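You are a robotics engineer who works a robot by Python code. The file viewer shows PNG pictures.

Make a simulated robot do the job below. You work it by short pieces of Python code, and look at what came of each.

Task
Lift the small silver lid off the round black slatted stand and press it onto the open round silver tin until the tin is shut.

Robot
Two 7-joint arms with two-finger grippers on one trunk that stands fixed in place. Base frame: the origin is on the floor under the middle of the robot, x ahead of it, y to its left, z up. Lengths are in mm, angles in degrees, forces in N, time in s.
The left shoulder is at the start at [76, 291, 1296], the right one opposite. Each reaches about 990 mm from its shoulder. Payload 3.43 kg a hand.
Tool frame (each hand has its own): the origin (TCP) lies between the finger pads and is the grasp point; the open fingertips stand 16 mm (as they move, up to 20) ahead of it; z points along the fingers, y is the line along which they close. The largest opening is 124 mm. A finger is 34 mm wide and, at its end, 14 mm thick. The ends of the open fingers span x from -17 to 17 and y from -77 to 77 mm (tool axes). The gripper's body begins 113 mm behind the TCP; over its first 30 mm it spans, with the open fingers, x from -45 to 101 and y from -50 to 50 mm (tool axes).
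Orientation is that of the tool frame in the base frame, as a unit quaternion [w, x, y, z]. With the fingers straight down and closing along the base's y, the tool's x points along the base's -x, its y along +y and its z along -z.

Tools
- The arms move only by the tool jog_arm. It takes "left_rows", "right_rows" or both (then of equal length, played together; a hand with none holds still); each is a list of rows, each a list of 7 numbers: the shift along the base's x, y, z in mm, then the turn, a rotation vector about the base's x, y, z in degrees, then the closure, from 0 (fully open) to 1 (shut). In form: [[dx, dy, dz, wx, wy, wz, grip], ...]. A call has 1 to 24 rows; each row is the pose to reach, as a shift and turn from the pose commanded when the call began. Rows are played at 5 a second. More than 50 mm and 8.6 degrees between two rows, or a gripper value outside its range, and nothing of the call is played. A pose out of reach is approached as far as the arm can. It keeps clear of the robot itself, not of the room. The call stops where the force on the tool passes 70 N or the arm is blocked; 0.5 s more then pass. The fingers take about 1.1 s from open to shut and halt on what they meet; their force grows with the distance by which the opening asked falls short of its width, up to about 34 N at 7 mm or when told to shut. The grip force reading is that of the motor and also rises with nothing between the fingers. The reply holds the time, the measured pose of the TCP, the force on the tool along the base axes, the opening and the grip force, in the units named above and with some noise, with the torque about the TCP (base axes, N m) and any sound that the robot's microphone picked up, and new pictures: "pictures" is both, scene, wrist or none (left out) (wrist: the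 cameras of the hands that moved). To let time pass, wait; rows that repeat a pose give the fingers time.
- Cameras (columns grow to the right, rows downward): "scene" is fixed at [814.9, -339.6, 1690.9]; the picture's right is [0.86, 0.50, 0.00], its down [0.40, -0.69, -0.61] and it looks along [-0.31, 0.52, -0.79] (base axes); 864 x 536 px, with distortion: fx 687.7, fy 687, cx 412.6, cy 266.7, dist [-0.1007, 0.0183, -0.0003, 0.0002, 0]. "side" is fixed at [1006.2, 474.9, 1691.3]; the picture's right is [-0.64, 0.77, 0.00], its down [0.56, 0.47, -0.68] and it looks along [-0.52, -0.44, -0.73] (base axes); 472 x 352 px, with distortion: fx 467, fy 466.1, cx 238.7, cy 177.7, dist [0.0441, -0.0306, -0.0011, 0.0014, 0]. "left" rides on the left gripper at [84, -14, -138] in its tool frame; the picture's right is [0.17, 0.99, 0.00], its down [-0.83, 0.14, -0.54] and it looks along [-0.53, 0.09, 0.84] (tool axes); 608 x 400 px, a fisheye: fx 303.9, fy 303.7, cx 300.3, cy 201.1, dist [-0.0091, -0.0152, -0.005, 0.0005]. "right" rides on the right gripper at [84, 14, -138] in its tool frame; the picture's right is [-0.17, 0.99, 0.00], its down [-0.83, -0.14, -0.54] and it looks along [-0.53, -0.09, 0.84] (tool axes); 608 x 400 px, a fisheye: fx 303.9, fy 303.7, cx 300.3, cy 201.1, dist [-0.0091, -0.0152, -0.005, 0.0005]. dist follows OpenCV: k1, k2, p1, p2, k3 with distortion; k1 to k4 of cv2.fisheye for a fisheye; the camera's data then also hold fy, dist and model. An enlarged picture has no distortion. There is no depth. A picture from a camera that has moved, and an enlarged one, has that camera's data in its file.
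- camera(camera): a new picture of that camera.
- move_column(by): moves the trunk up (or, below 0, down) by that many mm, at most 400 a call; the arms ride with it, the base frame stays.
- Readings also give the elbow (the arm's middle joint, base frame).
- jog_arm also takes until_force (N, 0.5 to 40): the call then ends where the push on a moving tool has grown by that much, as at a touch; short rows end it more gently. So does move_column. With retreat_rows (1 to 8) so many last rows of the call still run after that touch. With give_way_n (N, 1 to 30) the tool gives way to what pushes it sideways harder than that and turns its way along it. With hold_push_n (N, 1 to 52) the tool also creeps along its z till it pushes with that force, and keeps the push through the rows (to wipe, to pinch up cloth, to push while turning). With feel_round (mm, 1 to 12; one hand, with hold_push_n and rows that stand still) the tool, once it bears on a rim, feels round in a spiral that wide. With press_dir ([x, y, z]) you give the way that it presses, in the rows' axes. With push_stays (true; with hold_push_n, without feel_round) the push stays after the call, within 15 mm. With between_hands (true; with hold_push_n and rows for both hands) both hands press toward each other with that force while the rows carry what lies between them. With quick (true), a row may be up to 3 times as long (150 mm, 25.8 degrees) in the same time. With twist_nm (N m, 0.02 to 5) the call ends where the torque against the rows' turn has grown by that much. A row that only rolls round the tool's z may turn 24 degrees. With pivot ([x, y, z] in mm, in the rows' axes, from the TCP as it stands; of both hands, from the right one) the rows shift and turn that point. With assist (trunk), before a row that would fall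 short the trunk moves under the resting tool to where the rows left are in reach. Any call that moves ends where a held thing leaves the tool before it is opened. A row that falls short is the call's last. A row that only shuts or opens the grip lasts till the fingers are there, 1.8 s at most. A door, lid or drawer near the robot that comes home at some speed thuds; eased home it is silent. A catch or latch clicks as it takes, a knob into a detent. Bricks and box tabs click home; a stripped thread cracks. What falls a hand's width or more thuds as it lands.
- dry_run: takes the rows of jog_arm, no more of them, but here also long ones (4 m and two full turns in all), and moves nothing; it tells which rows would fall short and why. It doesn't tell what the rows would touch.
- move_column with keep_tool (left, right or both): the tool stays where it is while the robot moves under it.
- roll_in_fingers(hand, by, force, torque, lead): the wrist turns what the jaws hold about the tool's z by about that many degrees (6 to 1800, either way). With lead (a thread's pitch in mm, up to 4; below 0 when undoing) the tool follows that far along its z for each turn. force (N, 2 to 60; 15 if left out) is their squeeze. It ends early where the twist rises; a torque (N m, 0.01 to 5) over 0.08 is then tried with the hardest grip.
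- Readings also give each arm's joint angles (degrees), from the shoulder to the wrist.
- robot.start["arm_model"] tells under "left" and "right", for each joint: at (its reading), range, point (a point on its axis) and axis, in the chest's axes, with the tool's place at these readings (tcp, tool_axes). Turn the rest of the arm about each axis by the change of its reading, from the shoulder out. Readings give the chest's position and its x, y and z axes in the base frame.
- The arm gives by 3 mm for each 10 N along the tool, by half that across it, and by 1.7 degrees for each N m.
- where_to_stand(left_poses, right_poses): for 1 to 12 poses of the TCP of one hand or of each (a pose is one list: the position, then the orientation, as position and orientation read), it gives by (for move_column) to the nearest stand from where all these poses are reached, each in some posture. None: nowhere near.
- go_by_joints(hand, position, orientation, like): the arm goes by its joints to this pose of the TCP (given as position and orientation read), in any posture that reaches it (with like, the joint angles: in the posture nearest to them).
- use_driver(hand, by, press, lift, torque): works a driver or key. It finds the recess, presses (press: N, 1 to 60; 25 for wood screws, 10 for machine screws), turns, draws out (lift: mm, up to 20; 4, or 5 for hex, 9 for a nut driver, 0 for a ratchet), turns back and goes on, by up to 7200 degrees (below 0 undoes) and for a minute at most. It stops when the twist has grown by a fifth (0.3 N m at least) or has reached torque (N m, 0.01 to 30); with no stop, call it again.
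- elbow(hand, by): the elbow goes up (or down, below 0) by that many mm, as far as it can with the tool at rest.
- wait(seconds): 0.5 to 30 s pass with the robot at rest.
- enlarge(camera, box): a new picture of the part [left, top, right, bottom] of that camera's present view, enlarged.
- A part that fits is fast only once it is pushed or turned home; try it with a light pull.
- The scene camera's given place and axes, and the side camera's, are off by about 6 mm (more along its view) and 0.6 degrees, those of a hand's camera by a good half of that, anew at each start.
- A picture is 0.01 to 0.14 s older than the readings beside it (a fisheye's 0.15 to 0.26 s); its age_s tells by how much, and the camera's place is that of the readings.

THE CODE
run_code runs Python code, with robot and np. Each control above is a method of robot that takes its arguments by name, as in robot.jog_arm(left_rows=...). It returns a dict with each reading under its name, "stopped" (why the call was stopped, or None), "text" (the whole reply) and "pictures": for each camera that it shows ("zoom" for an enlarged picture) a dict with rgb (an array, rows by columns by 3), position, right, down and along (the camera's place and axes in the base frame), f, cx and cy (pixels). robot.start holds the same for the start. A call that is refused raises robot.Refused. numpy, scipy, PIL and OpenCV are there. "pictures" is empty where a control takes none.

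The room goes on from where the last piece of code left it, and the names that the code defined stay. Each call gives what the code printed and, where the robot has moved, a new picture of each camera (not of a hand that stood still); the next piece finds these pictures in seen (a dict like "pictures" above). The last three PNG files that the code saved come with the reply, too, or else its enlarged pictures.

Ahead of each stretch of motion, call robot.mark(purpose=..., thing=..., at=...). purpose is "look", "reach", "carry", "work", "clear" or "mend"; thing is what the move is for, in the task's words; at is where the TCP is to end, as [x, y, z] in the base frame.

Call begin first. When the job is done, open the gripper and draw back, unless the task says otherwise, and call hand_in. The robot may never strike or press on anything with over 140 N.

Request:
begin()

```text
The code runs in /workdir/runs/start0.
time_s: 0.0
left_position: [565.6, 375.9, 1108.8]
left_orientation: [0.0, 0.0, 1.0, 0.001]
left_force: [0.1, 0.4, 0.0]
left_ft_torque: [-0.01, -0.03, -0.01]
left_gripper_width: 124.1
left_finger_force: 0.1
left_joint angles: [150.0, 44.0, -117.1, 97.9, -83.6, 22.2, 139.6]
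left_elbow: [331.9, 538.2, 1441.7]
right_position: [418.4, -111.1, 1200.9]
right_orientation: [0.0, 0.0, 1.0, 0.0]
right_force: [0.2, -0.7, 0.4]
right_ft_torque: [0.01, -0.01, 0.01]
right_gripper_width: 124.0
right_finger_force: 0.0
right_joint angles: [153.9, 20.7, -90.8, 118.5, -83.6, 35.8, -170.4]
right_elbow: [373.8, -397.0, 1519.8]
trunk travel left (down, up): [-452.0, 139.0]
chest position: [59.5, 0.6, 1305.1]
chest axes: [[0.8881, 0.0, -0.4597], [0.0, 1.0, 0.0], [0.4597, 0.0, 0.8881]]
at 0 s; pictures: scene, right, left, side
```

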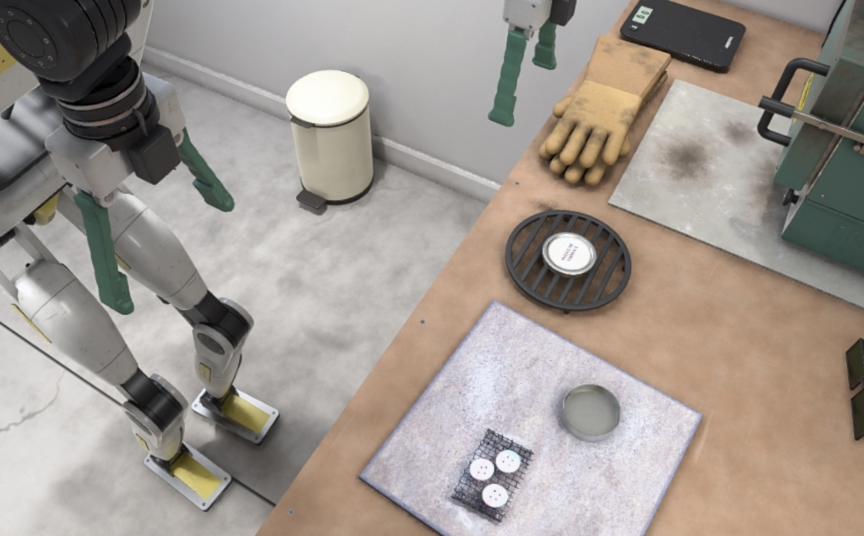

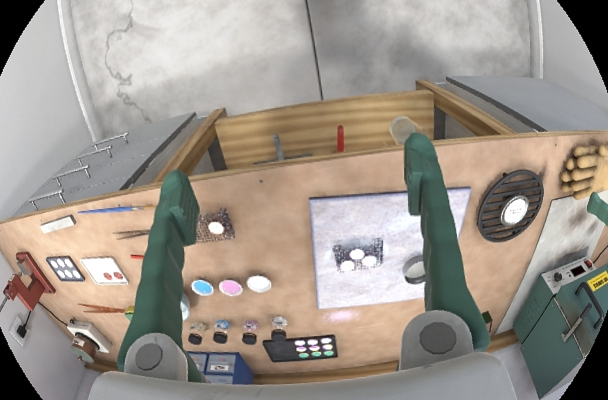

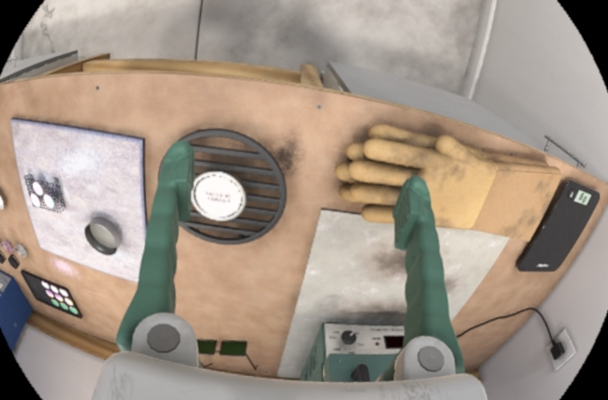

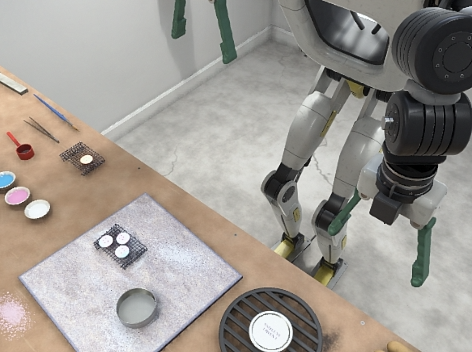

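```python
from PIL import Image
print(robot.start.keys())
for k,v in robot.start['pictures'].items():
    print(k,{a:b for a,b in v.items() if a!='rgb'})
Z={}
def zoom(name,cam,box):
    r=robot.enlarge(camera=cam,box=box)
    p=r['pictures']['zoom']; Z[name]=p
    Image.fromarray(p['rgb']).save(name+'.png')
    print(name,p['rgb'].shape,{a:b for a,b in p.items() if a!='rgb'})
    return p
zoom('sc_lid','scene',[520,215,620,295])
zoom('sc_tin','scene',[540,372,640,452])
zoom('si_lid','side',[230,295,310,352])
```

```text
dict_keys(['stopped', 'text', 'time_s', 'left_position', 'left_orientation', 'left_force', 'left_ft_torque', 'left_gripper_width', 'left_finger_force', 'left_joint angles', 'left_elbow', 'right_position', 'right_orientation', 'right_force', 'right_ft_torque', 'right_gripper_width', 'right_finger_force', 'right_joint angles', 'right_elbow', 'trunk travel left (down, up)', 'chest position', 'chest axes', 'pictures', 'arm_model'])
scene {'position': array([ 814.9, -339.6, 1690.9]), 'right': array([0.8638, 0.5038, 0.    ]), 'down': array([ 0.4002, -0.6862, -0.6074]), 'along': array([-0.306 ,  0.5247, -0.7944]), 'f': 687.7, 'cx': 412.6, 'cy': 266.7, 'fy': 687.0, 'dist': array([-0.1007,  0.0183, -0.0003,  0.0002,  0.    ]), 'model': 'radial', 'age_s': 0.083}
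right {'position': array([ 334. ,  -98.4, 1339.9]), 'right': array([ 1.674e-01,  9.859e-01, -5.000e-04]), 'down': array([ 0.83  , -0.1407,  0.5397]), 'along': array([ 0.532 , -0.0908, -0.8418]), 'f': 303.9, 'cx': 300.3, 'cy': 201.1, 'fy': 303.7, 'dist': array([-0.0091, -0.0152, -0.005 ,  0.0005]), 'model': 'fisheye', 'age_s': 0.241}
left {'position': array([ 482.6,  362.4, 1247.2]), 'right': array([-1.658e-01,  9.862e-01, -9.000e-04]), 'down': array([0.8306, 0.1403, 0.539 ]), 'along': array([ 0.5316,  0.0886, -0.8423]), 'f': 303.9, 'cx': 300.3, 'cy': 201.1, 'fy': 303.7, 'dist': array([-0.0091, -0.0152, -0.005 ,  0.0005]), 'model': 'fisheye', 'age_s': 0.226}
side {'position': array([1006.2,  474.9, 1691.3]), 'right': array([-0.644,  0.765,  0.   ]), 'down': array([ 0.5597,  0.4712, -0.6816]), 'along': array([-0.5215, -0.439 , -0.7317]), 'f': 467.0, 'cx': 238.7, 'cy': 177.7, 'fy': 466.1, 'dist': array([ 0.0441, -0.0306, -0.0011,  0.0014,  0.    ]), 'model': 'radial', 'age_s': 0.073}
sc_lid (538, 864, 3) {'position': array([ 814.9, -339.6, 1690.9]), 'right': array([0.8638, 0.5038, 0.    ]), 'down': array([ 0.4002, -0.6862, -0.6074]), 'along': array([-0.306 ,  0.5247, -0.7944]), 'f': 4574.9, 'cx': -622.5, 'cy': 347.2, 'age_s': 0.083}
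sc_tin (538, 864, 3) {'position': array([ 814.9, -339.6, 1690.9]), 'right': array([0.8638, 0.5038, 0.    ]), 'down': array([ 0.4002, -0.6862, -0.6074]), 'along': array([-0.306 ,  0.5247, -0.7944]), 'f': 4456.6, 'cx': -733.7, 'cy': -687.1, 'age_s': 0.083}
si_lid (351, 472, 3) {'position': array([1006.2,  474.9, 1691.3]), 'right': array([-0.644,  0.765,  0.   ]), 'down': array([ 0.5597,  0.4712, -0.6816]), 'along': array([-0.5215, -0.439 , -0.7317]), 'f': 2763.6, 'cx': 51.9, 'cy': -685.9, 'age_s': 0.073}
at 0 s; pictures: sc_lid.png, sc_tin.png, si_lid.png
```

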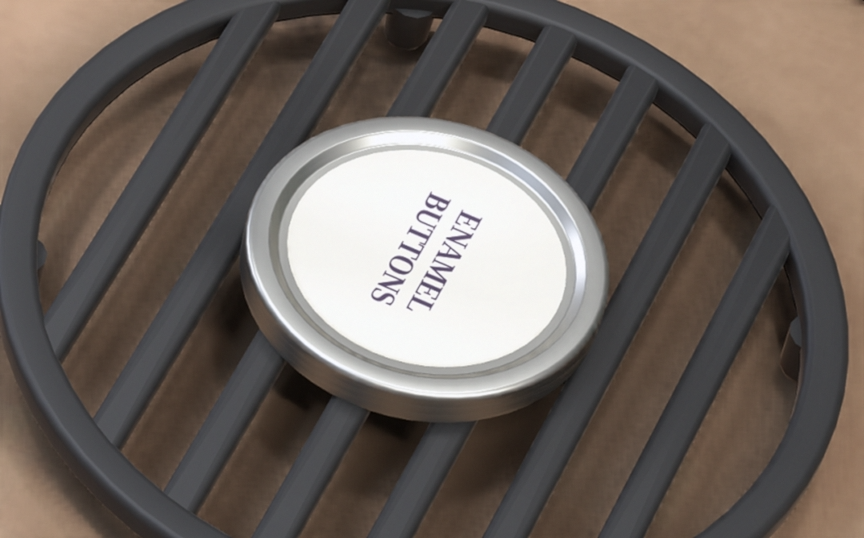

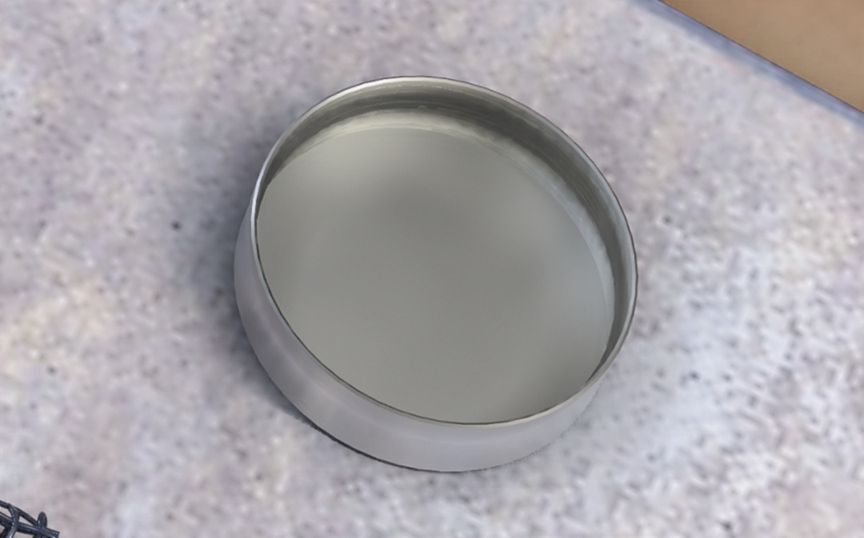

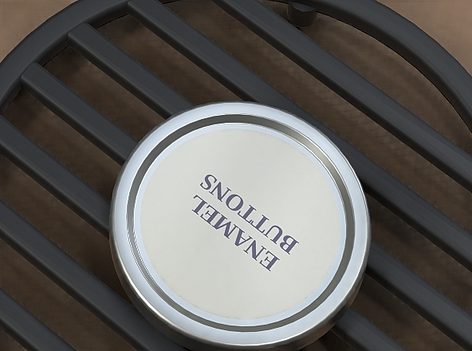

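```python
zoom('si_tin','side',[100,278,180,338])
zoom('l_lid','left',[170,160,270,230])
zoom('l_tin','left',[60,205,150,265])
```

```text
si_tin (351, 472, 3) {'position': array([1006.2,  474.9, 1691.3]), 'right': array([-0.644,  0.765,  0.   ]), 'down': array([ 0.5597,  0.4712, -0.6816]), 'along': array([-0.5215, -0.439 , -0.7317]), 'f': 2737.8, 'cx': 812.7, 'cy': -587.3, 'age_s': 0.073}
l_lid (608, 608, 3) {'position': array([ 482.6,  362.4, 1247.2]), 'right': array([-1.658e-01,  9.862e-01, -9.000e-04]), 'down': array([0.8306, 0.1403, 0.539 ]), 'along': array([ 0.5316,  0.0886, -0.8423]), 'f': 1682.2, 'cx': 776.2, 'cy': 340.6, 'age_s': 0.226}
l_tin (608, 608, 3) {'position': array([ 482.6,  362.4, 1247.2]), 'right': array([-1.658e-01,  9.862e-01, -9.000e-04]), 'down': array([0.8306, 0.1403, 0.539 ]), 'along': array([ 0.5316,  0.0886, -0.8423]), 'f': 1177.2, 'cx': 1245.3, 'cy': 130.0, 'age_s': 0.226}
at 0 s; pictures: si_tin.png, l_lid.png, l_tin.png
```

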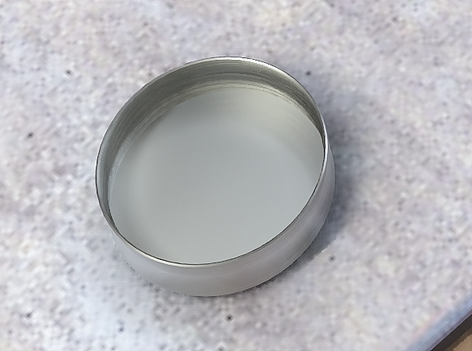

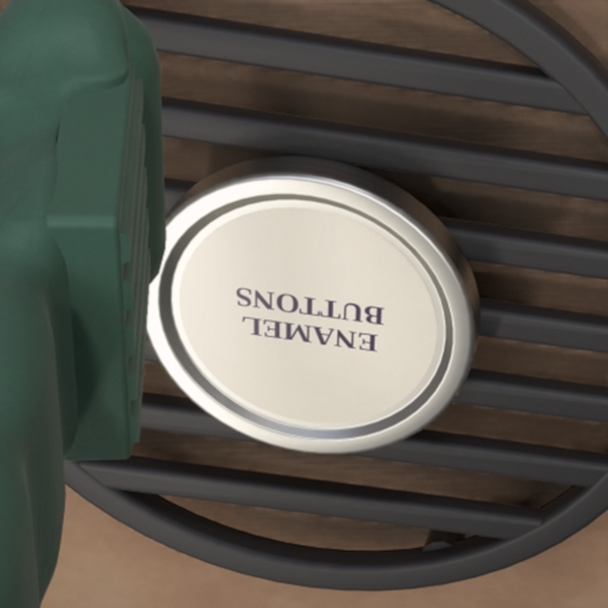

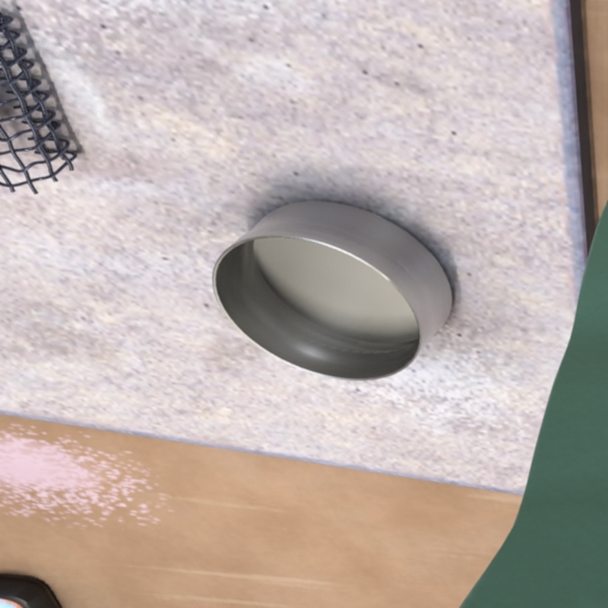

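```python
zoom('r_lid','right',[470,180,560,240])
zoom('r_tin','right',[370,240,460,300])
zoom('r_but','right',[315,225,405,285])
```

```text
r_lid (608, 608, 3) {'position': array([ 334. ,  -98.4, 1339.9]), 'right': array([ 1.674e-01,  9.859e-01, -5.000e-04]), 'down': array([ 0.83  , -0.1407,  0.5397]), 'along': array([ 0.532 , -0.0908, -0.8418]), 'f': 1069.9, 'cx': -672.7, 'cy': 259.6, 'age_s': 0.241}
r_tin (608, 608, 3) {'position': array([ 334. ,  -98.4, 1339.9]), 'right': array([ 1.674e-01,  9.859e-01, -5.000e-04]), 'down': array([ 0.83  , -0.1407,  0.5397]), 'along': array([ 0.532 , -0.0908, -0.8418]), 'f': 1623.9, 'cx': -381.8, 'cy': -109.4, 'age_s': 0.241}
r_but (608, 608, 3) {'position': array([ 334. ,  -98.4, 1339.9]), 'right': array([ 1.674e-01,  9.859e-01, -5.000e-04]), 'down': array([ 0.83  , -0.1407,  0.5397]), 'along': array([ 0.532 , -0.0908, -0.8418]), 'f': 1892.7, 'cx': -92.3, 'cy': -51.7, 'age_s': 0.241}
at 0 s; pictures: r_lid.png, r_tin.png, r_but.png
```

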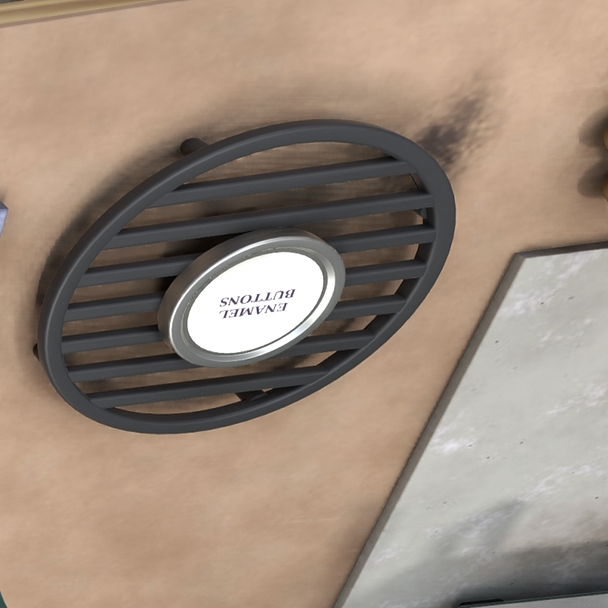

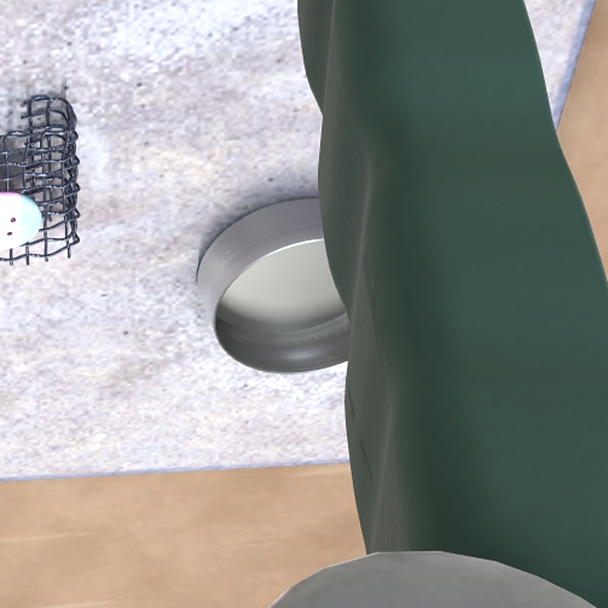

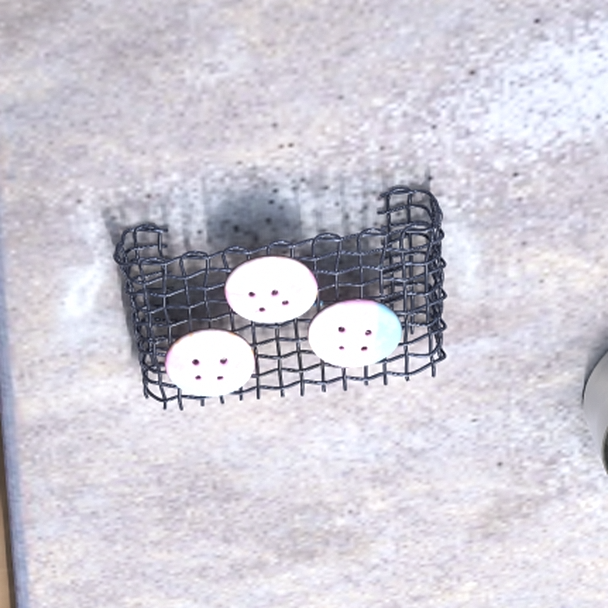

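```python
import cv2
from scipy.optimize import least_squares
from scipy.spatial.transform import Rotation as R
def ray(p,u,v):
    d=p['right']*(u-p['cx'])/p['f']+p['down']*(v-p['cy'])/p['f']+p['along']
    return d/np.linalg.norm(d)
def proj(p,X):
    X=np.atleast_2d(X)-p['position']
    z=X@p['along']
    return np.c_[p['cx']+p['f']*(X@p['right'])/z,p['cy']+p['f']*(X@p['down'])/z]
def onz(p,u,v,z):
    d=ray(p,u,v);return p['position']+d*(z-p['position'][2])/d[2]
def tri(obs):
    A=np.zeros((3,3));b=np.zeros(3)
    for n,u,v in obs:
        p=Z[n];d=ray(p,u,v);M=np.eye(3)-np.outer(d,d);A+=M;b+=M@p['position']
    X=np.linalg.solve(A,b)
    res=[]
    for n,u,v in obs:
        p=Z[n];d=ray(p,u,v);M=np.eye(3)-np.outer(d,d);res.append(np.round(M@(p['position']-X),1))
    return X,res
lidobs=[('sc_lid',427,257),('si_lid',240,219),('l_lid',309,313),('r_lid',256,303)]
tinobs=[('sc_tin',444,250),('si_tin',212,161),('l_tin',317,308)]
print(tri(lidobs));print(tri(tinobs))
print(tri(lidobs[2:]))
rim={'sc_tin':[(252,215),(272,150),(330,96),(415,76),(500,94),(580,147),(625,215),(637,280),(620,345),(570,402),(480,425),(400,412),(320,368),(272,298)],
'si_tin':[(96,178),(110,125),(160,76),(225,57),(285,73),(320,112),(329,155),(312,205),(265,248),(200,265),(140,252),(108,220)],
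'l_tin':[(213,280),(230,247),(275,235),(330,245),(385,277),(416,318),(420,345),(400,372),(355,380),(290,364),(238,328)]}
for n,pts in rim.items():
    for z in [900,910,920]:
        P=np.array([onz(Z[n],u,v,z) for u,v in pts])
        s=least_squares(lambda a:np.hypot(P[:,0]-a[0],P[:,1]-a[1])-a[2],[*P.mean(0)[:2],30])
        print(n,z,s.x.round(1),np.std(s.fun).round(2))
```

```text
(array([699.0158618 , 291.42601851, 924.65456218]), [array([3.2, 5.7, 4.3]), array([ 0.6, -3.2,  0.5]), array([-1.9, -0.4, -1.1]), array([-2. , -2.1, -3.7])])
(array([817.64255885,  81.0616987 , 929.34435659]), [array([2.5, 2.6, 1.5]), array([ 0.2, -2.4,  1.2]), array([-2.8, -0.3, -2.7])])
(array([698.70325833, 290.44176568, 920.04818537]), [array([ 0.5, -0.1,  0.4]), array([-0.5,  0.1, -0.4])])
sc_tin 900 [820.1 101.5  36.6] 0.22
sc_tin 910 [820.1  96.   36.1] 0.21
sc_tin 920 [820.   90.4  35.6] 0.21
si_tin 900 [809.7  62.5  36.1] 0.36
si_tin 910 [812.2  67.7  35.6] 0.36
si_tin 920 [814.6  72.9  35.1] 0.35
l_tin 900 [843.9  57.7  37. ] 0.32
l_tin 910 [833.5  66.4  35.9] 0.31
l_tin 920 [823.1  75.2  34.9] 0.3
at 0 s; pictures: none, as the robot has not moved
```

```python
zoom('sc_tile','scene',[340,270,740,536])
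zoom('si_tile','side',[0,172,250,352])
zoom('l_tile','left',[0,100,170,300])
print(robot.start['arm_model']['left'])
```

```text
sc_tile (538, 864, 3) {'position': array([ 814.9, -339.6, 1690.9]), 'right': array([0.8638, 0.5038, 0.    ]), 'down': array([ 0.4002, -0.6862, -0.6074]), 'along': array([-0.306 ,  0.5247, -0.7944]), 'f': 1334.1, 'cx': 173.3, 'cy': -6.5, 'age_s': 0.083}
si_tile (351, 472, 3) {'position': array([1006.2,  474.9, 1691.3]), 'right': array([-0.644,  0.765,  0.   ]), 'down': array([ 0.5597,  0.4712, -0.6816]), 'along': array([-0.5215, -0.439 , -0.7317]), 'f': 887.7, 'cx': 450.5, 'cy': 15.5, 'age_s': 0.073}
l_tile (608, 608, 3) {'position': array([ 482.6,  362.4, 1247.2]), 'right': array([-1.658e-01,  9.862e-01, -9.000e-04]), 'down': array([0.8306, 0.1403, 0.539 ]), 'along': array([ 0.5316,  0.0886, -0.8423]), 'f': 455.0, 'cx': 816.4, 'cy': 307.4, 'age_s': 0.226}
{'at': [150.05, 44.0, -117.08, 97.92, -83.65, 22.21, 139.63], 'range': [[-66.0, 170.0], [-23.0, 147.0], [-147.0, 147.0], [2.0, 144.0], [-84.0, 84.0], [-115.0, 115.0], [-172.0, 172.0]], 'point': [[20.0, 216.0, 0.0], [20.0, 291.0, 0.0], [61.5, 371.2, 72.0], [180.8, 537.7, 249.8], [373.2, 356.2, 331.3], [427.9, 375.8, 276.0], [453.2, 375.8, 227.1]], 'axis': [[0.0, -1.0, 0.0], [-0.8664, 0.0, 0.4993], [-0.3592, -0.6946, -0.6233], [0.6136, 0.3275, -0.7185], [-0.4527, -0.5997, -0.6599], [-0.5751, 0.7619, -0.2979], [-0.4598, 0.0001, 0.888]], 'slides': [False, False, False, False, False, False, False], 'tcp': [540.5, 375.8, 58.4], 'tool_axes': [[-0.888, 0.0, -0.4598], [0.0001, 1.0, -0.0001], [0.4598, -0.0001, -0.888]]}
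at 0 s; pictures: sc_tile.png, si_tile.png, l_tile.png
```

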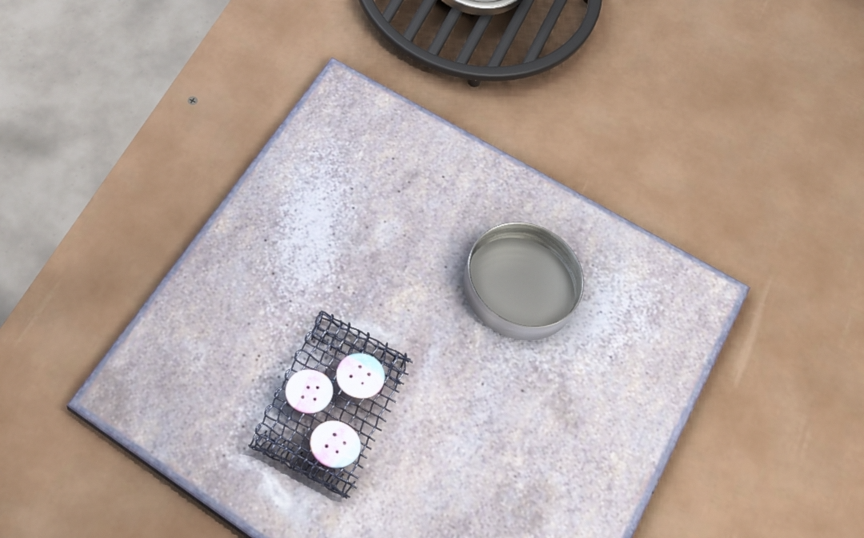

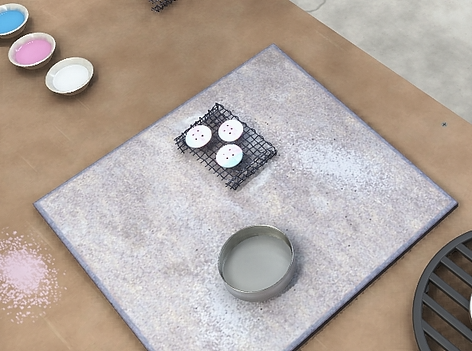

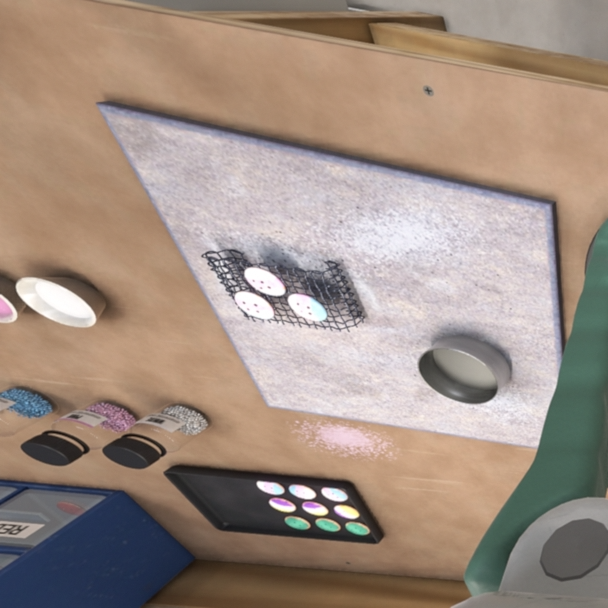

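```python
zoom('r_tile','right',[295,170,485,325])
pts={'lid':lidobs,'tin':tinobs,
'cA':[('sc_tile',333,59),('si_tile',457.5,202.5),('l_tile',553,204)],
'cB':[('sc_tile',68,405),('si_tile',273.5,43.5),('l_tile',96,103)],
'cC':[('si_tile',33,203.5),('l_tile',268,406)],
'screw':[('sc_tile',192.5,100.5),('si_tile',444,124),('l_tile',428,90.5)],
'b1':[('sc_tile',360,375),('si_tile',229,156),('l_tile',307,307),('r_but',355,333)],
'b2':[('sc_tile',309.5,391),('si_tile',230.5,130.5),('l_tile',264,281),('r_but',272,289)],
'b3':[('sc_tile',335,444),('si_tile',198,136.5),('l_tile',254,305.5),('r_but',210,363)]}
for k,o in pts.items():
    X,r=tri(o);print(k,X.round(1),r)
```

```text
r_tile (608, 608, 3) {'position': array([ 334. ,  -98.4, 1339.9]), 'right': array([ 1.674e-01,  9.859e-01, -5.000e-04]), 'down': array([ 0.83  , -0.1407,  0.5397]), 'along': array([ 0.532 , -0.0908, -0.8418]), 'f': 783.9, 'cx': 14.2, 'cy': 150.9, 'age_s': 0.241}
lid [699.  291.4 924.7] [array([3.2, 5.7, 4.3]), array([ 0.6, -3.2,  0.5]), array([-1.9, -0.4, -1.1]), array([-2. , -2.1, -3.7])]
tin [817.6  81.1 929.3] [array([2.5, 2.6, 1.5]), array([ 0.2, -2.4,  1.2]), array([-2.8, -0.3, -2.7])]
cA [640.1 180.2 909.2] [array([1.6, 2.3, 1.2]), array([ 1.3, -3.2,  0.6]), array([-2.8,  1. , -1.8])]
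cB [ 615.4 -122.5  907.5] [array([-0.5,  0.9,  0.4]), array([ 0.6, -1.9,  1.1]), array([-0.2,  1. , -1.5])]
cC [ 917.3 -151.   902.6] [array([-1. , -2. ,  1.7]), array([ 1. ,  2. , -1.7])]
screw [571.2 103.7 903.5] [array([-0.2,  1.6,  0.9]), array([ 1.8, -2.7,  0.3]), array([-1.6,  1.2, -1.3])]
b1 [757.9 -29.5 924.4] [array([1.2, 5. , 2. ]), array([ 0. , -2. ,  1.3]), array([ 0.4,  1.1, -1. ]), array([-1.6, -4.1, -2.2])]
b2 [736.1 -53.1 924.4] [array([1.5, 4.9, 1.7]), array([-0.1, -1.9,  1.4]), array([ 0.5,  1. , -0.9]), array([-1.9, -4. , -2.2])]
b3 [763.2 -73.4 924.2] [array([1.1, 4.8, 1.6]), array([-0.3, -1.8,  1.4]), array([ 1. ,  1.4, -1. ]), array([-1.7, -4.3, -2. ])]
at 0 s; pictures: r_tile.png
```

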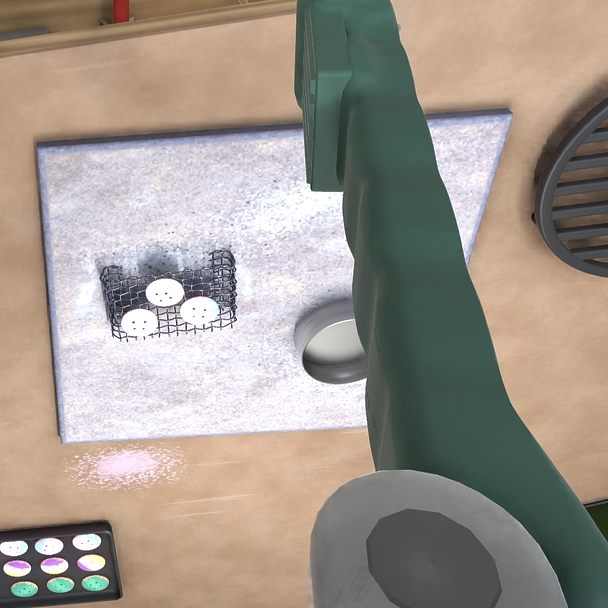

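```python
pts['cA'].append(('r_tile',513,113)); pts['cB'].append(('r_tile',35,147.5)); pts['cC'].append(('r_tile',61,443))
def camof(n): return {'sc':0,'si':1,'l':2,'r':3}[n.split('_')[0]]
def adj(p,c):
    # c: 3 transl (camera axes), 3 rot (deg, camera axes)
    B=np.c_[p['right'],p['down'],p['along']]
    B2=B@R.from_rotvec(np.radians(c[3:6])).as_matrix()
    q=dict(p);q['position']=p['position']+B@c[:3];q['right'],q['down'],q['along']=B2.T
    return q
names=list(pts)
sig=np.array([[3.5,3.5,6,.35,.35,.35]]*2+[[2,2,3,.2,.2,.2]]*2)
def resid(a):
    C=a[:24].reshape(4,6);X=a[24:].reshape(-1,3);r=list((C/sig).ravel())
    for k,x in zip(names,X):
        for n,u,v in pts[k]:
            p=adj(Z[n],C[camof(n)])
            s=max(0.7,0.5*p['f']/((x-p['position'])@p['along']))
            r+=list((proj(p,x)[0]-[u,v])/s)
    i=[names.index(k) for k in('cA','cB','cC')]
    r+=[(X[i[0],2]-X[i[1],2])/.3,(X[i[0],2]-X[i[2],2])/.3]
    return np.array(r)
a0=np.r_[np.zeros(24),np.concatenate([tri(pts[k])[0] for k in names])]
s=least_squares(resid,a0);C=s.x[:24].reshape(4,6);print(C.round(2),s.cost)
cov=np.linalg.inv(s.jac.T@s.jac);sd=np.sqrt(np.diag(cov))
for k,x,e in zip(names,s.x[24:].reshape(-1,3),sd[24:].reshape(-1,3)):print(k,x.round(1),e.round(1))
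p0=np.array(robot.start['left_position'])
for yaw in [0,-20,-40]:
    rows=[[*(np.array(t)-p0),0,0,yaw,0.2] for t in [[699,291,990],[699,291,928],[699,291,980],[817,81,980],[817,81,930]]]
    print(yaw,robot.dry_run(left_rows=rows)['text'])
```

```text
[[-1.98  3.46  2.29 -0.33 -0.28 -0.08]
 [ 0.27 -0.07 -4.59 -0.01  0.04  0.01]
 [ 0.43 -1.13 -4.2  -0.15 -0.03  0.23]
 [ 0.91  1.31  3.14 -0.04  0.07 -0.02]] 14.543013160716892
lid [698.7 289.3 920.9] [2.  1.7 2.8]
tin [817.4  76.  924.6] [2.4 1.7 2.7]
cA [638.3 176.  901.5] [1.9 1.6 2.8]
cB [ 613.1 -130.   901.7] [1.9 2.  2.8]
cC [ 917.7 -154.4  901.4] [2.9 2.3 2.8]
screw [568.3  98.3 895.5] [1.8 1.6 2.9]
b1 [757.4 -32.8 922.7] [2.2 1.8 2.7]
b2 [735.6 -56.5 922.8] [2.2 1.8 2.7]
b3 [762.7 -76.7 922.7] [2.2 1.9 2.7]
0 left hand would fall short: row 4, 5 (row 4: joint 3 at its end (1 is at the shoulder); short by 114.0 mm and 0.0 degrees; no clear posture reaches the last pose from here; it does with the tool turned by [0.0, -30.0, 0.0] degrees about the base axes; with assist the robot looks for a place from which the rows are in reach)
-20 left hand would fall short: row 4, 5 (row 4: joint 3 at its end (1 is at the shoulder); short by 114.0 mm and 0.0 degrees; no clear posture reaches the last pose from here; it does with the tool turned by [-10.0, -28.0, 0.0] degrees about the base axes; with assist the robot looks for a place from which the rows are in reach)
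-40 left hand would fall short: row 4, 5 (row 4: joint 3 at its end (1 is at the shoulder); short by 116.0 mm and 0.0 degrees; no clear posture reaches the last pose from here; it does with the tool turned by [3.0, -30.0, 0.0] degrees about the base axes; with assist the robot looks for a place from which the rows are in reach)
at 0 s; pictures: scene, side
```

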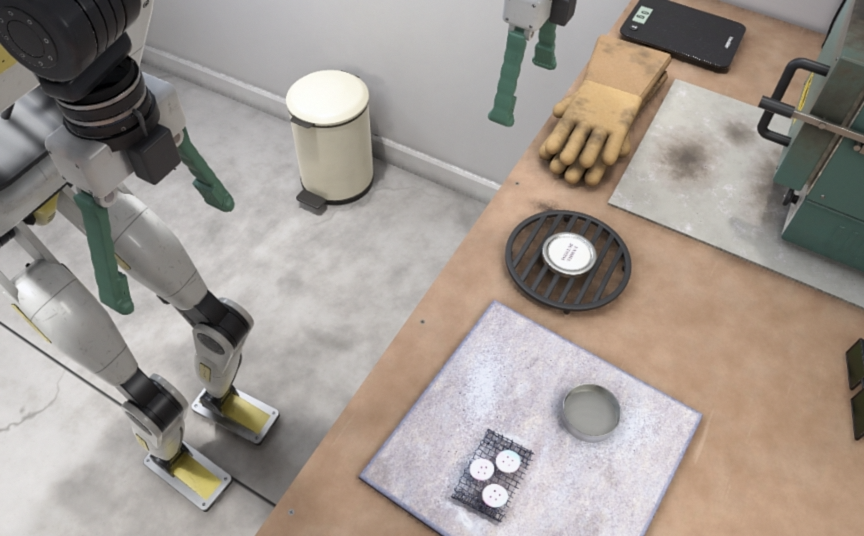

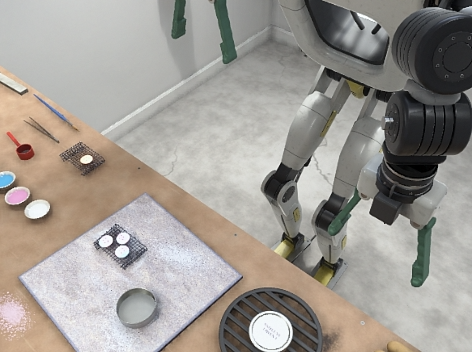

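```python
R0=R.from_quat([0,1,0,0]) # xyzw
def quat(Rm):
    x,y,z,w=Rm.as_quat();return [w,x,y,z]
for tilt in [0,10,15,20,25,30,35]:
    q=quat(R.from_rotvec([0,-np.radians(tilt),0])*R0)
    poses=[[*t,*q] for t in [[699,290,928],[699,290,965],[817,76,965],[817,76,925]]]
    print(tilt,robot.where_to_stand(left_poses=poses)['text'])
    print('   R',robot.where_to_stand(right_poses=poses)['text'])
```

```text
0 by: None
   R by: None
10 by: None
   R by: None
15 by: -100.0
   R by: None
20 by: -100.0
   R by: None
25 by: -300.0
   R by: None
30 by: -300.0
   R by: None
35 by: -300.0
   R by: None
at 0 s; pictures: scene, side
```

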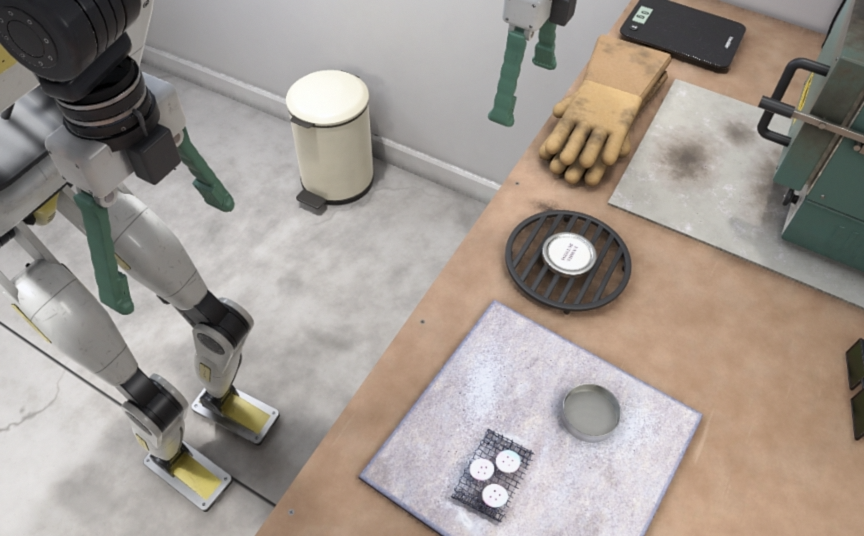

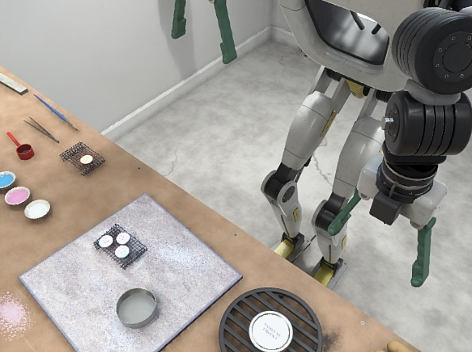

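```python
am=robot.start['arm_model']['left']
at=np.array(am['at']);rng=np.array(am['range']);PP=np.array(am['point']);AX=np.array(am['axis'])
def fk(q,cp,ca,full=False):
    Rm=np.eye(3);t=np.zeros(3);js=[]
    for i in range(7):
        js.append(Rm@PP[i]+t)
        Ri=R.from_rotvec(AX[i]/np.linalg.norm(AX[i])*np.radians(q[i]-at[i])).as_matrix()
        t=t+Rm@(PP[i]-Ri@PP[i]);Rm=Rm@Ri
    B=np.array(ca).T
    p=B@(Rm@np.array(am['tcp'])+t)+cp;T=B@Rm@np.array(am['tool_axes']).T
    if full:return p,T,[B@j+cp for j in js]
    return p,T
cp=np.array(robot.start['chest position']);ca=robot.start['chest axes']
p,T,js=fk(at,cp,ca,True);print(p,T.round(2),np.round(js))
def ori(tilt,yaw): return R.from_euler('z',yaw,degrees=True)*R.from_euler('y',-tilt,degrees=True)*R0
def ik(pos,Rm,q0,cp=cp,ca=ca):
    def f(q):
        p,T=fk(q,cp,ca)
        return np.r_[p-pos,300*(R.from_matrix(T)*Rm.inv()).as_rotvec()*3,0.002*(q-q0)]
    s=least_squares(f,np.clip(q0,rng[:,0]+.1,rng[:,1]-.1),bounds=(rng[:,0],rng[:,1]))
    return s.x,np.linalg.norm(s.fun[:3])
for tilt in [0,10,15,20,25,30]:
    for yaw in [0,-20,-40]:
        q,e=ik(np.array([817,76,930]),ori(tilt,yaw),at)
        print(tilt,yaw,q.round(),round(e,1))
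zoom('sc_fl','scene',[470,10,580,135])
zoom('si_fl','side',[320,180,450,300])
zoom('sc_fr','scene',[60,150,260,325])
```

```text
[ 566.36453  376.4     1108.49719] [[-1.  0.  0.]
 [ 0.  1. -0.]
 [-0. -0. -1.]] [[  77.  217. 1296.]
 [  77.  292. 1296.]
 [ 147.  372. 1341.]
 [ 335.  538. 1444.]
 [ 543.  357. 1428.]
 [ 566.  376. 1354.]
 [ 566.  376. 1298.]]
0 0 [ 120.  -15. -147.   25.  -58.   51.  145.] 70.0
0 -20 [ 120.  -15. -147.   25.  -58.   51.  125.] 70.0
0 -40 [ 120.  -15. -147.   25.  -58.   51.  105.] 70.0
10 0 [ 118.  -16. -147.   21.  -53.   44.  147.] 26.9
10 -20 [ 118.  -15. -147.   20.  -49.   47.  129.] 21.8
10 -40 [ 118.  -14. -147.   20.  -46.   50.  110.] 22.8
15 0 [ 117.  -17. -147.   19.  -50.   40.  149.] 6.4
15 -20 [ 119.  -14. -147.   24.  -42.   42.  134.] 0.0
15 -40 [ 116.  -13. -147.   18.  -40.   49.  113.] 0.6
20 0 [ 120.  -12. -135.   32.  -51.   23.  149.] 0.0
20 -20 [ 121.   -6. -131.   38.  -46.   23.  129.] 0.0
20 -40 [ 122.   -4. -136.   37.  -38.   32.  113.] 0.0
25 0 [ 121.   -6. -124.   42.  -53.    6.  147.] 0.0
25 -20 [ 121.    0. -123.   48.  -45.   10.  128.] 0.0
25 -40 [ 121.    2. -127.   46.  -38.   21.  110.] 0.0
30 0 [ 121.   -2. -121.   51.  -51.   -4.  149.] 0.0
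30 -20 [ 121.    5. -120.   57.  -42.    1.  129.] 0.0
30 -40 [ 121.    8. -122.   54.  -35.   13.  109.] 0.0
sc_fl (538, 864, 3) {'position': array([ 814.9, -339.6, 1690.9]), 'right': array([0.8638, 0.5038, 0.    ]), 'down': array([ 0.4002, -0.6862, -0.6074]), 'along': array([-0.306 ,  0.5247, -0.7944]), 'f': 2850.2, 'cx': -41.4, 'cy': 1086.2, 'age_s': 0.083}
si_fl (351, 472, 3) {'position': array([1006.2,  474.9, 1691.3]), 'right': array([-0.644,  0.765,  0.   ]), 'down': array([ 0.5597,  0.4712, -0.6816]), 'along': array([-0.5215, -0.439 , -0.7317]), 'f': 1368.0, 'cx': -189.2, 'cy': -7.0, 'age_s': 0.073}
sc_fr (538, 864, 3) {'position': array([ 814.9, -339.6, 1690.9]), 'right': array([0.8638, 0.5038, 0.    ]), 'down': array([ 0.4002, -0.6862, -0.6074]), 'along': array([-0.306 ,  0.5247, -0.7944]), 'f': 2049.4, 'cx': 1201.9, 'cy': 358.5, 'age_s': 0.083}
at 0 s; pictures: sc_fl.png, si_fl.png, sc_fr.png
```

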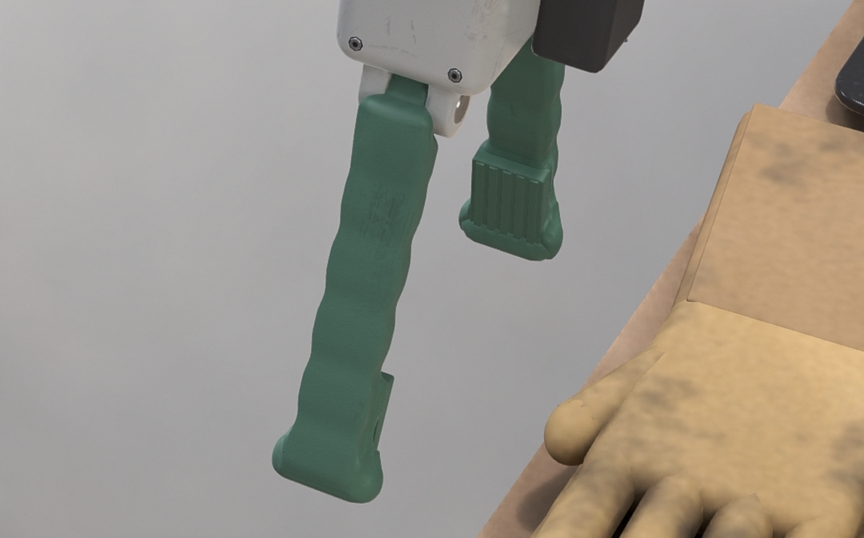

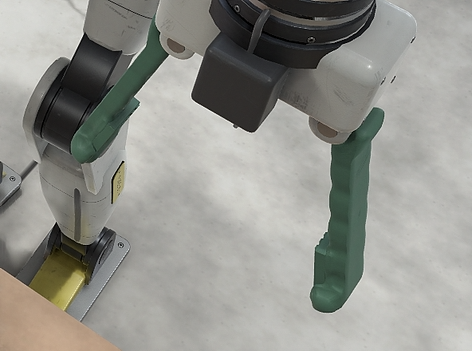

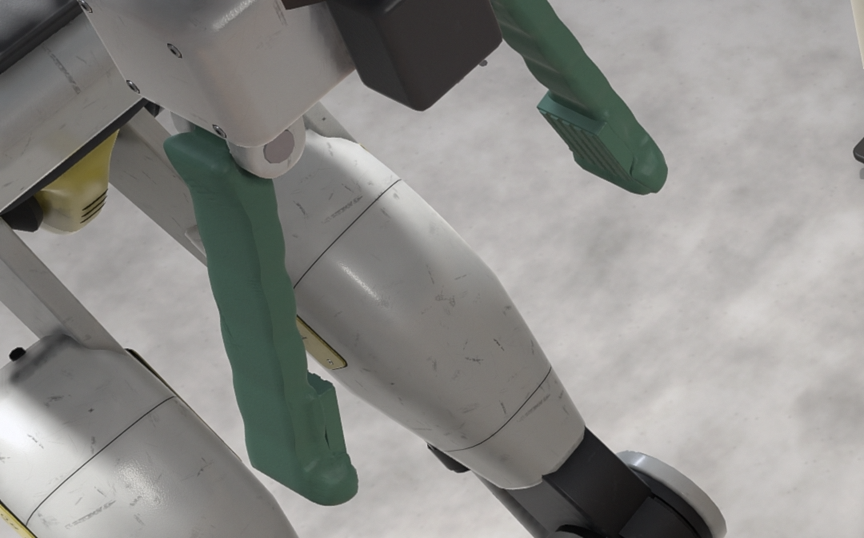

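```python
zoom('l_f1','left',[140,130,220,230])
zoom('l_f2','left',[375,165,455,265])
zoom('si_f2','side',[395,245,445,292])
```

```text
l_f1 (608, 608, 3) {'position': array([ 482.6,  362.4, 1247.2]), 'right': array([-1.658e-01,  9.862e-01, -9.000e-04]), 'down': array([0.8306, 0.1403, 0.539 ]), 'along': array([ 0.5316,  0.0886, -0.8423]), 'f': 1635.6, 'cx': 1015.2, 'cy': 434.6, 'age_s': 0.226}
l_f2 (608, 608, 3) {'position': array([ 482.6,  362.4, 1247.2]), 'right': array([-1.658e-01,  9.862e-01, -9.000e-04]), 'down': array([0.8306, 0.1403, 0.539 ]), 'along': array([ 0.5316,  0.0886, -0.8423]), 'f': 1653.6, 'cx': -375.5, 'cy': 217.7, 'age_s': 0.226}
si_f2 (351, 472, 3) {'position': array([1006.2,  474.9, 1691.3]), 'right': array([-0.644,  0.765,  0.   ]), 'down': array([ 0.5597,  0.4712, -0.6816]), 'along': array([-0.5215, -0.439 , -0.7317]), 'f': 3496.5, 'cx': -1109.7, 'cy': -501.3, 'age_s': 0.073}
at 0 s; pictures: l_f1.png, l_f2.png, si_f2.png
```

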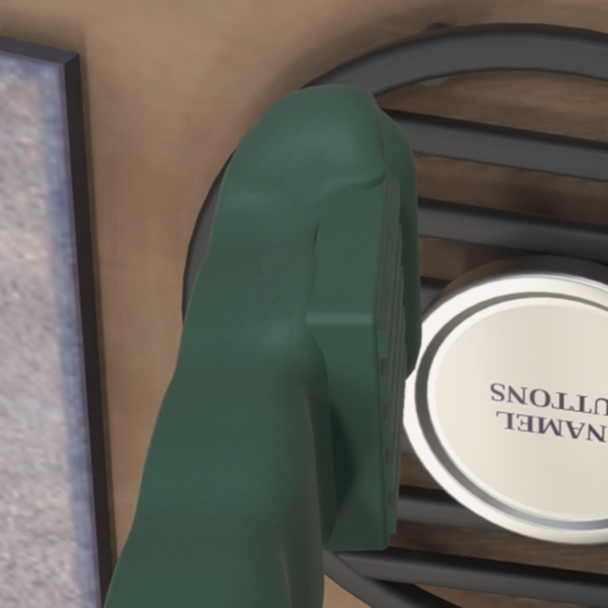

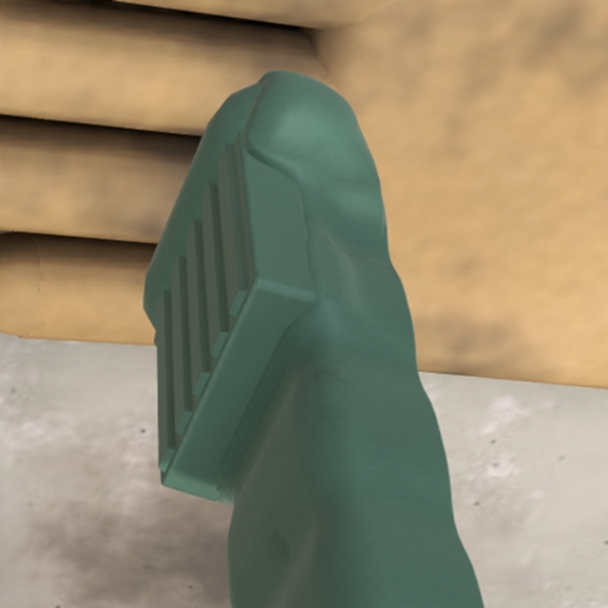

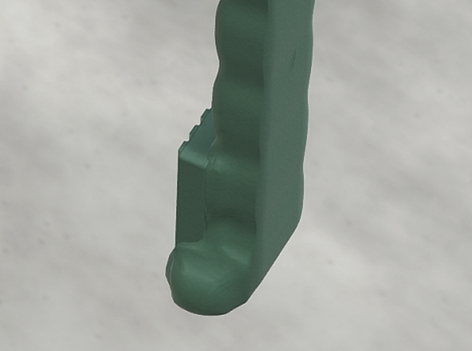

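```python
zoom('sc_f2','scene',[520,25,570,75])
zoom('sc_fr2','scene',[180,165,245,220])
zoom('si_fr','side',[160,10,245,70])
```

```text
sc_f2 (538, 864, 3) {'position': array([ 814.9, -339.6, 1690.9]), 'right': array([0.8638, 0.5038, 0.    ]), 'down': array([ 0.4002, -0.6862, -0.6074]), 'along': array([-0.306 ,  0.5247, -0.7944]), 'f': 7057.5, 'cx': -947.0, 'cy': 2526.5, 'age_s': 0.083}
sc_fr2 (538, 864, 3) {'position': array([ 814.9, -339.6, 1690.9]), 'right': array([0.8638, 0.5038, 0.    ]), 'down': array([ 0.4002, -0.6862, -0.6074]), 'along': array([-0.306 ,  0.5247, -0.7944]), 'f': 6585.5, 'cx': 2369.2, 'cy': 987.8, 'age_s': 0.083}
si_fr (351, 472, 3) {'position': array([1006.2,  474.9, 1691.3]), 'right': array([-0.644,  0.765,  0.   ]), 'down': array([ 0.5597,  0.4712, -0.6816]), 'along': array([-0.5215, -0.439 , -0.7317]), 'f': 2603.0, 'cx': 437.3, 'cy': 940.2, 'age_s': 0.073}
at 0 s; pictures: sc_f2.png, sc_fr2.png, si_fr.png
```

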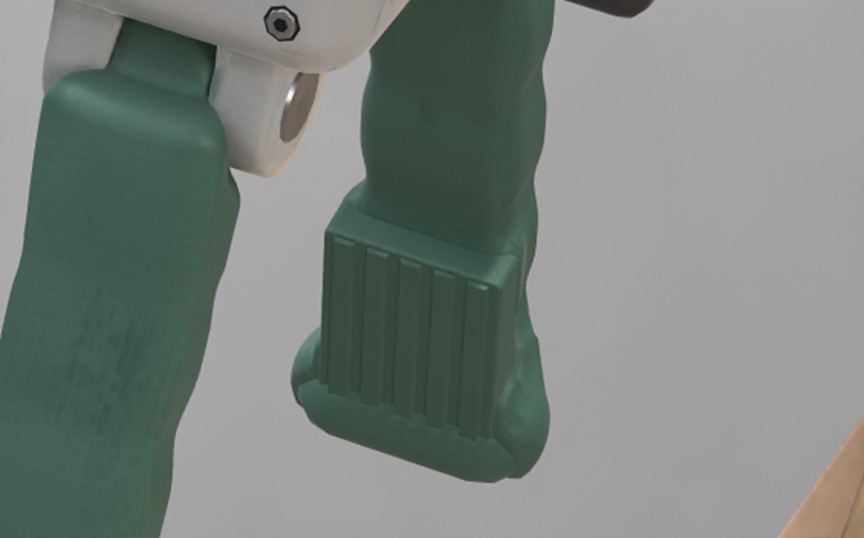

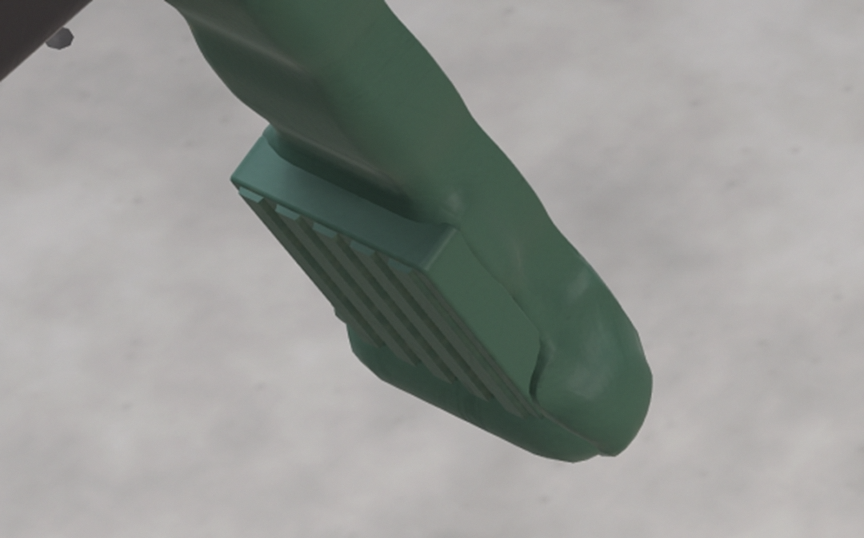

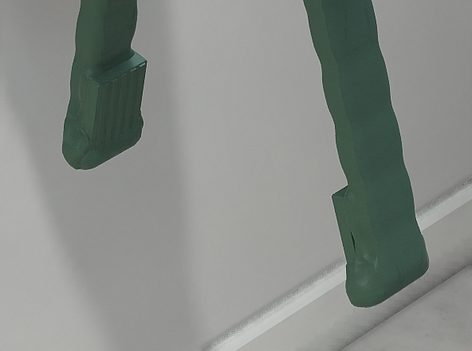

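```python
Z0=dict(Z)
def A(n): return adj(Z[n],C[camof(n)])
def triA(obs):
    Am=np.zeros((3,3));b=np.zeros(3)
    for n,u,v in obs:
        p=A(n);d=ray(p,u,v);M=np.eye(3)-np.outer(d,d);Am+=M;b+=M@p['position']
    X=np.linalg.solve(Am,b)
    return X,[round(float(np.linalg.norm(np.cross(ray(A(n),u,v),X-A(n)['position']))),1) for n,u,v in obs]
def tool(X): return R0.inv().apply(X-p0)
for o in [[('sc_f2',326,230),('l_f2',256,279)],[('sc_f2',503,286),('l_f2',162,483),('si_f2',178,150)],
          [('sc_f2',298,107),('si_fl',177,47)]]:
    X,r=triA(o);print(tool(X).round(1),r)
def onx(p,u,v,x):
    d=ray(p,u,v);return p['position']+d*(x-p['position'][0])/d[0]
for n,u,v,x in [('si_fl',177,47,-20),('si_fl',328,131,-20),('si_f2',178,150,-12.5),('si_f2',175,245,-12.5),('si_f2',166,270,-12),('si_f2',205,315,-12),('si_f2',205,278,-10),('si_fl',136,115,-12.5),('si_fl',85,147,-10)]:
    print(n,u,v,tool(onx(A(n),u,v,p0[0]-x)).round(1))
for n,u,v,x in [('l_f2',256,279,12.5),('l_f2',162,483,-12.5),('l_f2',247,150,12.5),('l_f1',376,318,12.5),('l_f1',386,178,12.5),('l_f1',388,548,-12.5)]:
    print(n,u,v,tool(onx(Z[n],u,v,p0[0]-x)).round(1))
```

```text
[ 13.6  54.1 -21.6] [0.9, 0.9]
[-11.3  55.4 -20.5] [0.9, 0.7, 0.6]
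[-11.4 -36.5 -99.9] [0.7, 0.7]
si_fl 177 47 [ -20.   -34.  -108.6]
si_fl 328 131 [ -20.    40.7 -108.4]
si_f2 178 150 [-12.5  56.  -21.5]
si_f2 175 245 [-12.5  63.1   4.9]
si_f2 166 270 [-12.   63.7  14.2]
si_f2 205 315 [-12.   73.6  20.2]
si_f2 205 278 [-10.   70.4  12.5]
si_fl 136 115 [-12.5 -46.4 -40.2]
si_fl 85 147 [-10.  -69.5   9.3]
l_f2 256 279 [ 12.5  53.  -22.2]
l_f2 162 483 [-12.5  54.  -20.2]
l_f2 247 150 [12.5 60.1  1.7]
l_f1 376 318 [ 12.5 -53.8 -22.9]
l_f1 386 178 [ 12.5 -60.9   2. ]
l_f1 388 548 [-12.5 -54.4 -20.7]
at 0 s; pictures: none, as the robot has not moved
```

```python
zoom('sc_stand','scene',[495,200,645,322])
def topview(p,cx,cy,z,half=90,s=4):
    n=int(2*half*s);g=(np.arange(n)-n/2)/s
    # image right = -y, image down = -x
    X=np.stack([cx-g[:,None]+0*g[None,:],cy-g[None,:]+0*g[:,None],np.full((n,n),z)],-1).reshape(-1,3)
    uv=proj(p,X).reshape(n,n,2).astype(np.float32)
    return cv2.remap(p['rgb'],uv[...,0],uv[...,1],cv2.INTER_LINEAR)
def circ(c,r,n=180):
    t=np.linspace(0,2*np.pi,n);return np.c_[c[0]+r*np.cos(t),c[1]+r*np.sin(t),np.full(n,c[2])]
def fitc(p,pts,z):
    P=np.array([onz(p,u,v,z) for u,v in pts])
    s=least_squares(lambda a:np.hypot(P[:,0]-a[0],P[:,1]-a[1])-a[2],[*P.mean(0)[:2],30]);return s.x.round(2),np.std(s.fun).round(2)
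im=Z['sc_lid']['rgb'][90:450,220:640];Image.fromarray(cv2.resize(im,None,fx=3,fy=3,interpolation=cv2.INTER_CUBIC)).save('a.png')
im=Z['r_lid']['rgb'][210:390,140:360];Image.fromarray(cv2.resize(im,None,fx=5,fy=5,interpolation=cv2.INTER_CUBIC)).save('b.png')
tv=topview(A('sc_stand'),698.7,289.3,913)
cv2.circle(tv,(360,360),int(36.3*4),(255,0,0),1);cv2.line(tv,(0,360),(720,360),(255,0,0),1);cv2.line(tv,(360,0),(360,720),(255,0,0),1)
Image.fromarray(tv).save('c.png')
```

```text
sc_stand (538, 864, 3) {'position': array([ 814.9, -339.6, 1690.9]), 'right': array([0.8638, 0.5038, 0.    ]), 'down': array([ 0.4002, -0.6862, -0.6074]), 'along': array([-0.306 ,  0.5247, -0.7944]), 'f': 2990.4, 'cx': -259.1, 'cy': 293.7, 'age_s': 0.083}
at 0 s; pictures: a.png, b.png, c.png
```

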